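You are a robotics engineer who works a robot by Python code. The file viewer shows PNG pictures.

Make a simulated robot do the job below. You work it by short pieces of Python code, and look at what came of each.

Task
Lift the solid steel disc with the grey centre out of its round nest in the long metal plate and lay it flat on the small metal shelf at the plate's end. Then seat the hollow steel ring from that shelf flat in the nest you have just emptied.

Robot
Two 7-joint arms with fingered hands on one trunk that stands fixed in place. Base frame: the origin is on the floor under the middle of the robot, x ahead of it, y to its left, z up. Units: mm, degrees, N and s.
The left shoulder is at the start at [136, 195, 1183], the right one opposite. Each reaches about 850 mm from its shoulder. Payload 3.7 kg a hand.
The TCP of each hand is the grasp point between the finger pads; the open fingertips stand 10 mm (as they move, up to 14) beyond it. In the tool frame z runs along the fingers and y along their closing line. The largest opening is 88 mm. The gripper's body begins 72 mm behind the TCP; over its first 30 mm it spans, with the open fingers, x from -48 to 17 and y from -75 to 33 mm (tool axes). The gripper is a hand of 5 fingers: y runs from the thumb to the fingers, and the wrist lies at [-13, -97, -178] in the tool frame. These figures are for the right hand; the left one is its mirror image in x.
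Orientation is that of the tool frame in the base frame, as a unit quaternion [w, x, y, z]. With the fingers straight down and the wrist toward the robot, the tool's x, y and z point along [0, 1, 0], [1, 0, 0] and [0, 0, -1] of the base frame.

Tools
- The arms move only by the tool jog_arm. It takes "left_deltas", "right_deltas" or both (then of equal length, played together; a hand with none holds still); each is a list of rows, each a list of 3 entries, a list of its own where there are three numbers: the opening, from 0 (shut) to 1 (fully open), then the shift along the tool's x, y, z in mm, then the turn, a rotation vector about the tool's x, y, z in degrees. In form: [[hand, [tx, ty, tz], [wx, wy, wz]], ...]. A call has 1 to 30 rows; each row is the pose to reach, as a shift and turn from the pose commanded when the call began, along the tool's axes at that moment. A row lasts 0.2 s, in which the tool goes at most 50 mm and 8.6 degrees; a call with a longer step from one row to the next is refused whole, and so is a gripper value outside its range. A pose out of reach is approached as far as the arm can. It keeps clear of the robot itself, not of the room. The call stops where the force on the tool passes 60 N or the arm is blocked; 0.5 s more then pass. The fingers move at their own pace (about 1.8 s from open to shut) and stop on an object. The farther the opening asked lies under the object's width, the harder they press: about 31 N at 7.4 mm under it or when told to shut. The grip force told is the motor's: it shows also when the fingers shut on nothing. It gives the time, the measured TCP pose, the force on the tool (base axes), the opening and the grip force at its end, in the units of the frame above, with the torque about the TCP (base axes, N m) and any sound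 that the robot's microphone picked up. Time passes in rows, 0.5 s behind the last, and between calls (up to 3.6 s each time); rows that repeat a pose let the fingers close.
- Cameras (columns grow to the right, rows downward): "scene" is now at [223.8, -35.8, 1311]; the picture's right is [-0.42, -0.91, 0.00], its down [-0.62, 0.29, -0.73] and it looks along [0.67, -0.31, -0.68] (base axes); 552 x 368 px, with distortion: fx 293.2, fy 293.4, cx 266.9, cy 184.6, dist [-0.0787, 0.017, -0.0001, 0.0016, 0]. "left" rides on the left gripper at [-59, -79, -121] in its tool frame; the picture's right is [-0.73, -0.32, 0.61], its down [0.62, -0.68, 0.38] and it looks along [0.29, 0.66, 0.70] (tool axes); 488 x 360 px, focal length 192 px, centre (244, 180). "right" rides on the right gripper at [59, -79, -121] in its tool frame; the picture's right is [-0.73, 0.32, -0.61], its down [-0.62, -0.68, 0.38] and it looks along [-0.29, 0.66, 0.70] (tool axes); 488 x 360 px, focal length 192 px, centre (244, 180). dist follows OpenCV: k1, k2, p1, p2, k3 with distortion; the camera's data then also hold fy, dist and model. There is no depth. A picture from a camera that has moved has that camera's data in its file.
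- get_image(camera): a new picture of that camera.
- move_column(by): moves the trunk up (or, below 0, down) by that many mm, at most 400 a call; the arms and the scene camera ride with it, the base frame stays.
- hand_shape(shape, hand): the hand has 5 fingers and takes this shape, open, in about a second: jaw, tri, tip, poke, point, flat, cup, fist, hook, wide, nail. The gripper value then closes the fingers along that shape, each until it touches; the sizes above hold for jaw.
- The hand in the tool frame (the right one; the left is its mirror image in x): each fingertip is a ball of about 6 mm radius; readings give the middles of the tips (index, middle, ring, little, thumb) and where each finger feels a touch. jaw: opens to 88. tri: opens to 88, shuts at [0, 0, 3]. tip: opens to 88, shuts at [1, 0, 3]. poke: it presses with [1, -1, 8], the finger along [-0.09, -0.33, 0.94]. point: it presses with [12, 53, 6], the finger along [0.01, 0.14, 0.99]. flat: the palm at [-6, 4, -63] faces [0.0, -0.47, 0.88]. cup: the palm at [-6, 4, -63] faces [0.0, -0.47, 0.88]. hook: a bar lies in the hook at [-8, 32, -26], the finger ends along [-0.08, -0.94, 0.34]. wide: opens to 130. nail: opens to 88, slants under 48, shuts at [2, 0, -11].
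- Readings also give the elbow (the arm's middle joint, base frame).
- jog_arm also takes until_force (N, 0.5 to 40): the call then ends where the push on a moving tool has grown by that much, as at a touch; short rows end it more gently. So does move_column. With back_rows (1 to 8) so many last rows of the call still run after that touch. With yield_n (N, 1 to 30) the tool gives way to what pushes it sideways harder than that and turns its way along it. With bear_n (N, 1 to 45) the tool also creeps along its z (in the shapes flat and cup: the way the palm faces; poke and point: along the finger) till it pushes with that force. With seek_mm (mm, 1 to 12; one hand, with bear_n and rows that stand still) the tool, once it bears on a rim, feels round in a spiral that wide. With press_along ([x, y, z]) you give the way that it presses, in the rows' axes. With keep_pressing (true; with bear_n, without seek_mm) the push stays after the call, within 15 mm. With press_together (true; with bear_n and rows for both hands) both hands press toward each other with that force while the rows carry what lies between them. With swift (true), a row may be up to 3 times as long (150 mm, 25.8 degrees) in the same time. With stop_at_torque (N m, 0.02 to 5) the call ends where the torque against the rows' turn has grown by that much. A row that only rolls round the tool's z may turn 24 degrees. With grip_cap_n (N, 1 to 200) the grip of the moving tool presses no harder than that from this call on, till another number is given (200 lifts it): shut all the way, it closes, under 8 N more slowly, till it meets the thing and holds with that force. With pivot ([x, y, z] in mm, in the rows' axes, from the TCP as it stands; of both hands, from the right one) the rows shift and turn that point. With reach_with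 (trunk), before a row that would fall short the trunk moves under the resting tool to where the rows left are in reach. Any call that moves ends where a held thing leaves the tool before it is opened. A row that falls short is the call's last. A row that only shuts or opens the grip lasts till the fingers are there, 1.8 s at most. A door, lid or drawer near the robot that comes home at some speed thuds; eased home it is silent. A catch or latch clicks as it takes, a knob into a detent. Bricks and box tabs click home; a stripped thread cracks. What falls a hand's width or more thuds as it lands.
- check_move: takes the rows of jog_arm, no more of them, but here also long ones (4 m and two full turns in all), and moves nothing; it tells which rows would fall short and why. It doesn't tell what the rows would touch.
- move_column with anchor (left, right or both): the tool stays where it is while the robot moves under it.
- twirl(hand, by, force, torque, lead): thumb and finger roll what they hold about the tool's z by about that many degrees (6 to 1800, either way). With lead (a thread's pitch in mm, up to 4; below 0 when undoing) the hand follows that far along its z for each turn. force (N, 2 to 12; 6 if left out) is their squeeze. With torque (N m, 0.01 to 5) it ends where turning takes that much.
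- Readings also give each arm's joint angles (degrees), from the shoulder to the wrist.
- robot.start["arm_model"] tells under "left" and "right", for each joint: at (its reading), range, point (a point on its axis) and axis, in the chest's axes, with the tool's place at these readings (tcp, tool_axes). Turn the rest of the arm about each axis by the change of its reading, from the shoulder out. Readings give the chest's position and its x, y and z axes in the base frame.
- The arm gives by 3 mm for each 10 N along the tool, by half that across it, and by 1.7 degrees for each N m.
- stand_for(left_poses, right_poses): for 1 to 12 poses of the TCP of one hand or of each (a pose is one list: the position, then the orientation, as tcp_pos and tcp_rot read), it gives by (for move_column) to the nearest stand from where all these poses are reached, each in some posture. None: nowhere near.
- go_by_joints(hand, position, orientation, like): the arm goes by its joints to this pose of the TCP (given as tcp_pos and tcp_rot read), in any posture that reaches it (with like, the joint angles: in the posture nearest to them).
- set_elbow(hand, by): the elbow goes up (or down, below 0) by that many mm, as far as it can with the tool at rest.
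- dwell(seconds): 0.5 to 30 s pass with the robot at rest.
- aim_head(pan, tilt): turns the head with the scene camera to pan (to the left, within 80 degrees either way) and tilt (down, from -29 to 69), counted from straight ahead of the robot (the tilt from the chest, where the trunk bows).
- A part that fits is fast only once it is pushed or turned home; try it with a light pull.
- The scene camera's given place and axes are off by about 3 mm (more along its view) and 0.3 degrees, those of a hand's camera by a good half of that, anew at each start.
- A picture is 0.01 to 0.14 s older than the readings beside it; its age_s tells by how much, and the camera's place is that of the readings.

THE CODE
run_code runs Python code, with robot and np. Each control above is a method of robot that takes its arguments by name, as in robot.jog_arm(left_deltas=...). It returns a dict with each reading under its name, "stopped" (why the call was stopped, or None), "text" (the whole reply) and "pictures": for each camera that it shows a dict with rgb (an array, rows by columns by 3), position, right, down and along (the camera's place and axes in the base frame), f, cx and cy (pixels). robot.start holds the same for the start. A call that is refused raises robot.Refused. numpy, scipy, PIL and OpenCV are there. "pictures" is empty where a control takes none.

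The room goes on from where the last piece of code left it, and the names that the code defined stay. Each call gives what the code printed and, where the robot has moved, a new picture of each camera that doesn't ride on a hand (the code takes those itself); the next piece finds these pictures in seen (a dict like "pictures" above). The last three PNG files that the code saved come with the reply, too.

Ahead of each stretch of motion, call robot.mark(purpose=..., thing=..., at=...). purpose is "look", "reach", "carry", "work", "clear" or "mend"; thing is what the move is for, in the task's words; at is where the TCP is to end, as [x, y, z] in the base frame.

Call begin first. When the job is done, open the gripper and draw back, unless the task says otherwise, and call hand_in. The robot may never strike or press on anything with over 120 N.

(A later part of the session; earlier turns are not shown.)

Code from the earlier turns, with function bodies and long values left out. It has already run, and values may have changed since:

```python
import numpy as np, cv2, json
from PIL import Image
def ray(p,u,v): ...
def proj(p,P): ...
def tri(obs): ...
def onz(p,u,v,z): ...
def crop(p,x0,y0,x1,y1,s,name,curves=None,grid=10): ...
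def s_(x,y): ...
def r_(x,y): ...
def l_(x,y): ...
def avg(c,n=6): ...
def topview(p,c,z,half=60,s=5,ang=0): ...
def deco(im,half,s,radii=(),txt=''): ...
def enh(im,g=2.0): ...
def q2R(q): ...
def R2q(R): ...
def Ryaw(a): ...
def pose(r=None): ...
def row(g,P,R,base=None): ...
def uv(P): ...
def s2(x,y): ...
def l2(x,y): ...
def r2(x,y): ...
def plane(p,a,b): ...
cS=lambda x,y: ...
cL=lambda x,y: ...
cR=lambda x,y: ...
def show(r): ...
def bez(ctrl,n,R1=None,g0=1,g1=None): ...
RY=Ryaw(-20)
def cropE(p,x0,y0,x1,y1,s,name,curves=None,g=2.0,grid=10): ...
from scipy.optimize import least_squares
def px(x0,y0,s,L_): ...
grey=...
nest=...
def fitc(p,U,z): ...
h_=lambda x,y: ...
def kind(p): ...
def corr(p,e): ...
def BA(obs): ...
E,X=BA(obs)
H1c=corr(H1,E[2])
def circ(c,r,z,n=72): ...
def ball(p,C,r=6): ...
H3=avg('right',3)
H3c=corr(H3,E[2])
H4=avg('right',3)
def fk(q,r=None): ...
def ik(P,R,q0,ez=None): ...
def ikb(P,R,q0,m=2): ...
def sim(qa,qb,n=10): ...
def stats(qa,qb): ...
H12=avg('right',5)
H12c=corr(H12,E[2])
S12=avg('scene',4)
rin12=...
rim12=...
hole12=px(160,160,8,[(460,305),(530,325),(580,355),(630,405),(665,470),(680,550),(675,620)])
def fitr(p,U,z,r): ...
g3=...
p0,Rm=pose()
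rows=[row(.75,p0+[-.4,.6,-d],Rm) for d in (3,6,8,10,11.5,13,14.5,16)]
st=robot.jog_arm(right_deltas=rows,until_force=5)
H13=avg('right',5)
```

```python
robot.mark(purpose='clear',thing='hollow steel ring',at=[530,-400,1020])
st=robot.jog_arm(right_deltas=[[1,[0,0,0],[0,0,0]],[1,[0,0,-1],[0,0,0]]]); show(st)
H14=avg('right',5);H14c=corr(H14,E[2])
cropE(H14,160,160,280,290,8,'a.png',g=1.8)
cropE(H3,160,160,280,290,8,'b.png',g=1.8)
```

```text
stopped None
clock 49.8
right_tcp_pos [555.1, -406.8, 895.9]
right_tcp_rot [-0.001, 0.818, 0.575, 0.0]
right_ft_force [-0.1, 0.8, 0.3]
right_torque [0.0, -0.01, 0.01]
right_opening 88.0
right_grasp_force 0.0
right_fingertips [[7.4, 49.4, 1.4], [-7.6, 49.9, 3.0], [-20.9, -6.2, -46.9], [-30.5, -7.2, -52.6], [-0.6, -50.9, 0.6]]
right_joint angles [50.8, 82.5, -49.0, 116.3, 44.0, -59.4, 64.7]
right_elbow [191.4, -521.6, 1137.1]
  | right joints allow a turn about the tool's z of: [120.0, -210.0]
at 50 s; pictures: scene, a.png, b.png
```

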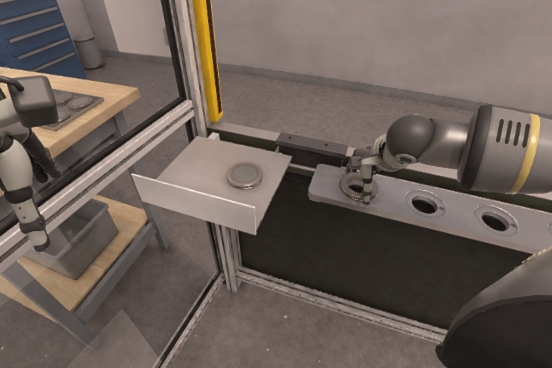

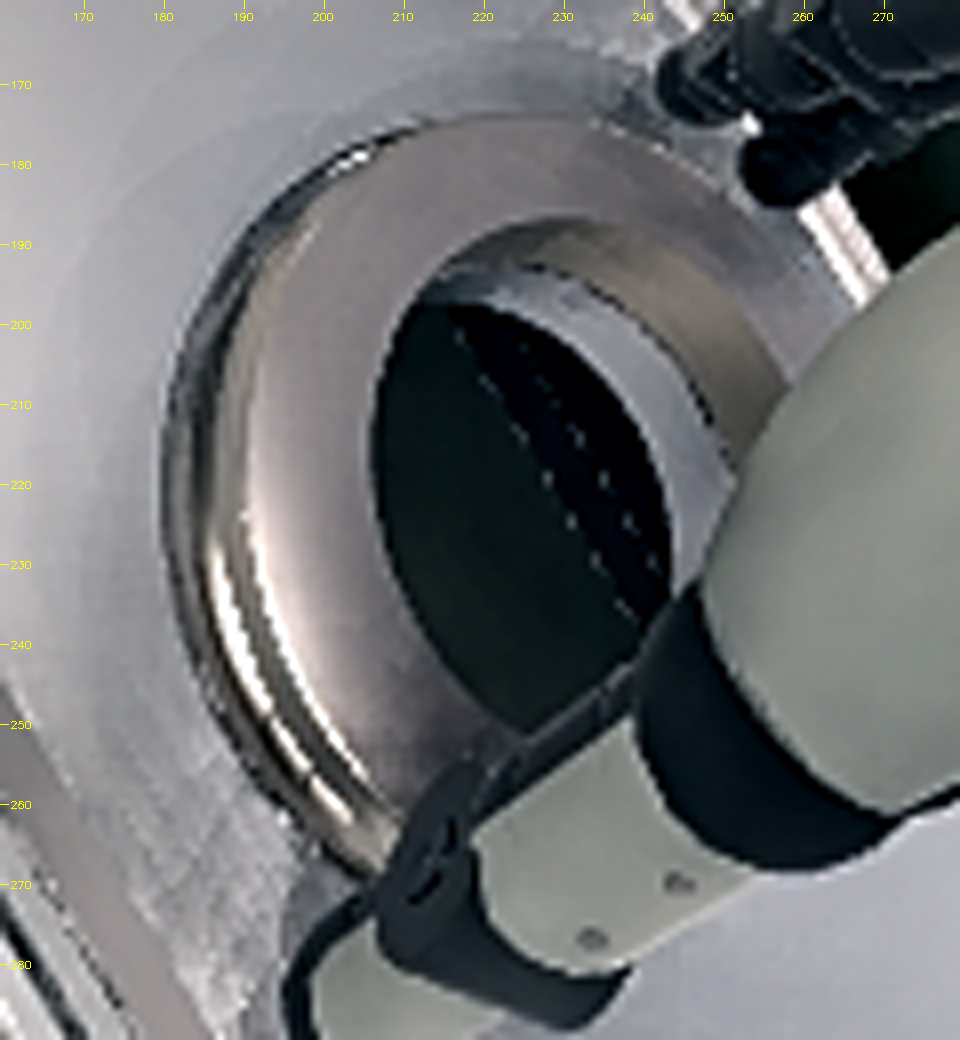

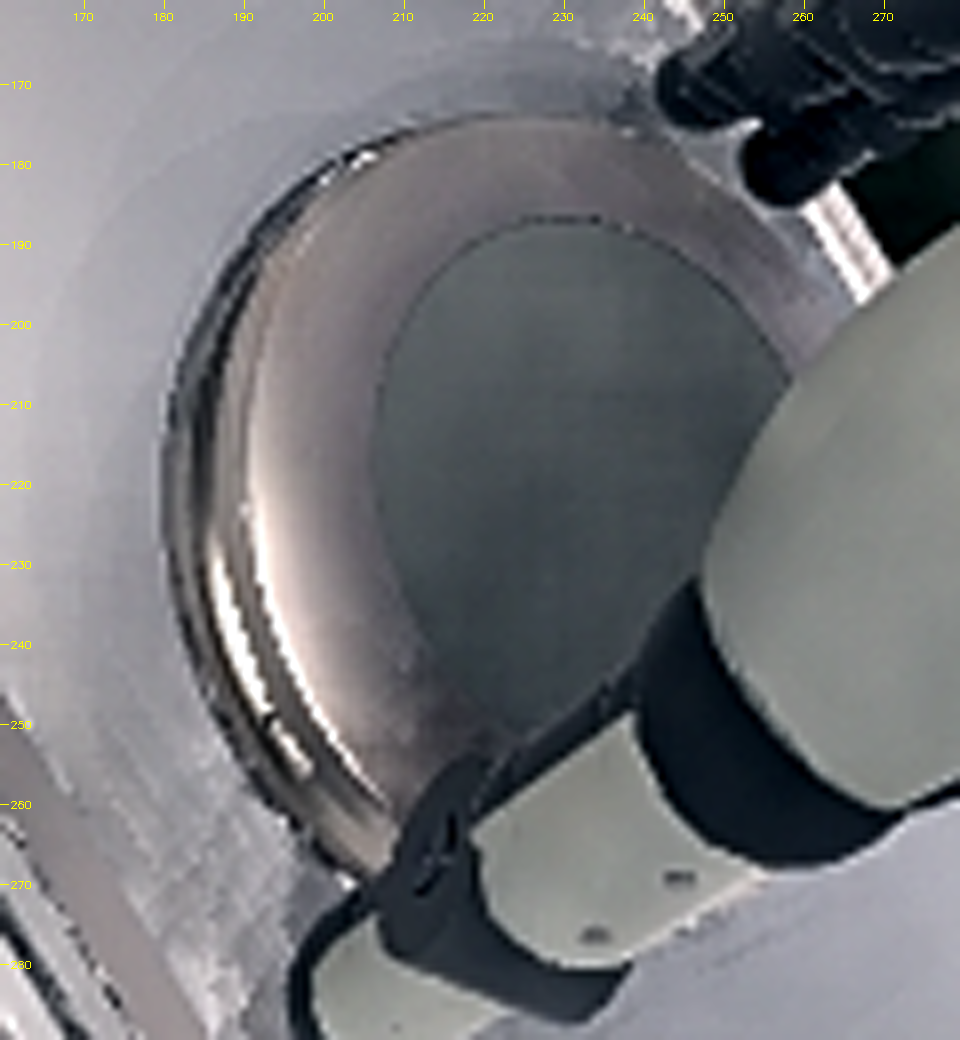

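```python
p0,Rm=pose()
st=robot.jog_arm(right_deltas=bez([p0+[0,0,60],p0+[0,0,100],[530,-400,1020]],8,RY,1)); show(st)
H15=avg('right',5);H15c=corr(H15,E[2]);S15=avg('scene',5);L15=avg('left',3)
cropE(H15c,160,185,250,275,9,'a.png',[(circ([554.8,-407.3],27.1,894),(0,255,0)),(circ([554.8,-407.3],39.1,893.5),(255,0,0))],g=2)
crop(S15,125,125,385,240,5,'b.png')
Image.fromarray(H15['rgb']).resize((976,720),Image.LANCZOS).save('c.png')
```

```text
stopped None
clock 51.8
right_tcp_pos [529.5, -399.2, 1019.8]
right_tcp_rot [0.0, 0.818, 0.575, 0.0]
right_ft_force [-0.1, -0.3, -0.7]
right_torque [0.01, 0.02, 0.01]
right_opening 88.0
right_grasp_force 0.0
right_fingertips [[7.4, 49.4, 1.4], [-7.6, 49.9, 3.0], [-20.9, -6.2, -46.9], [-31.4, -7.1, -52.0], [0.0, -50.0, 1.3]]
right_joint angles [59.4, 90.8, -39.5, 125.2, 60.9, -71.2, 59.4]
right_elbow [166.1, -527.2, 1186.3]
  | right joints allow a turn about the tool's z of: [50.0, -210.0]
at 52 s; pictures: scene, a.png, b.png, c.png
```

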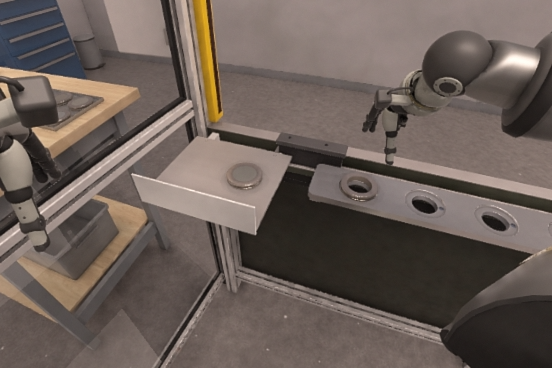

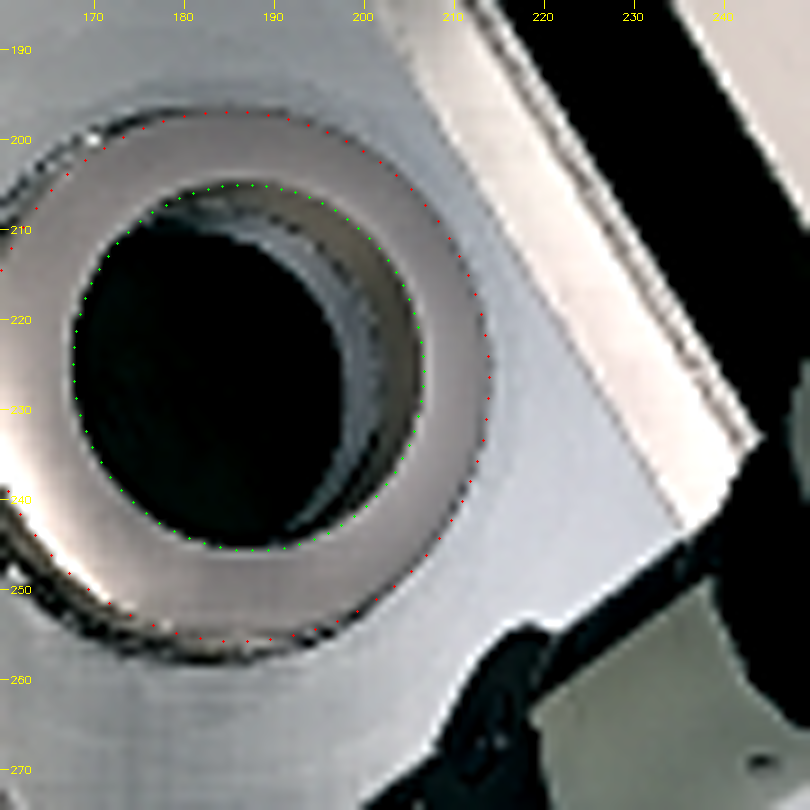

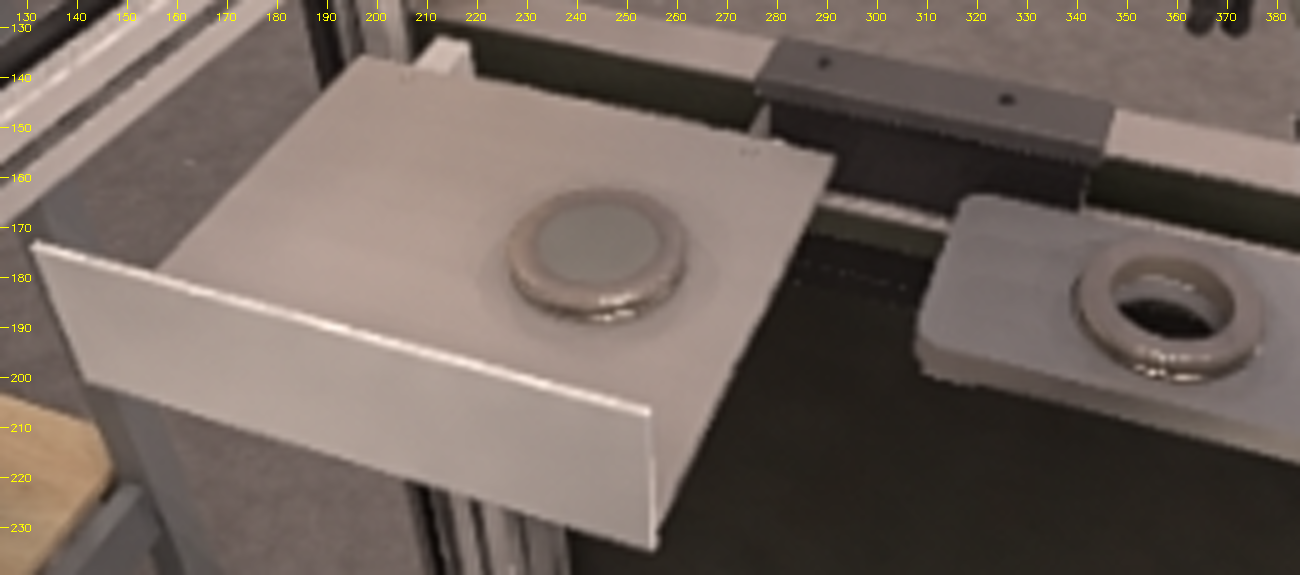

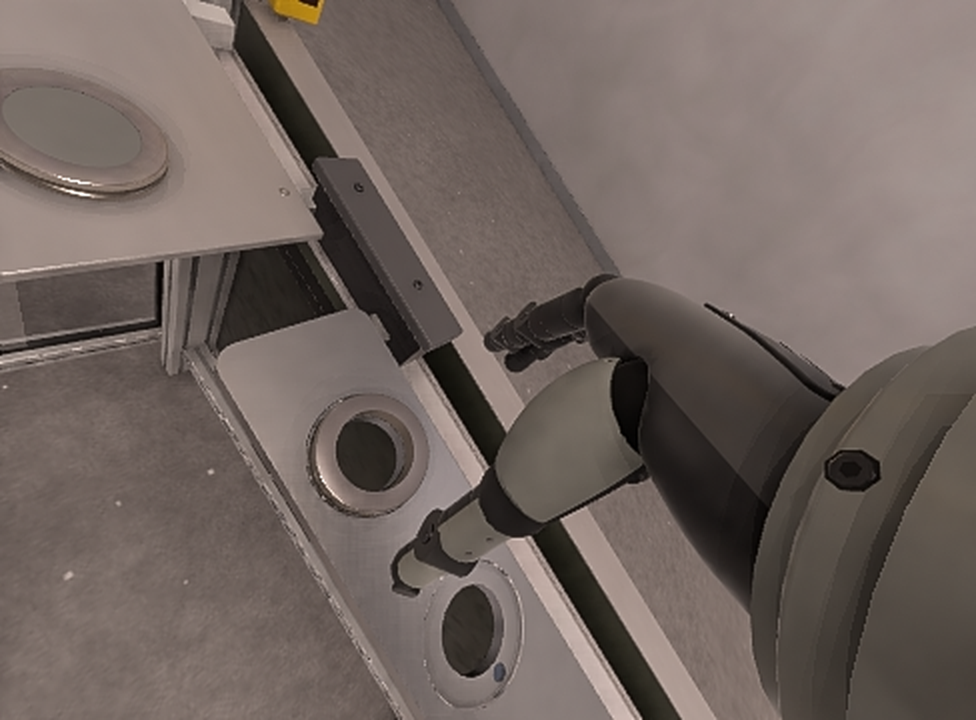

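Request:
hand_in()

```text
Handed in.
```

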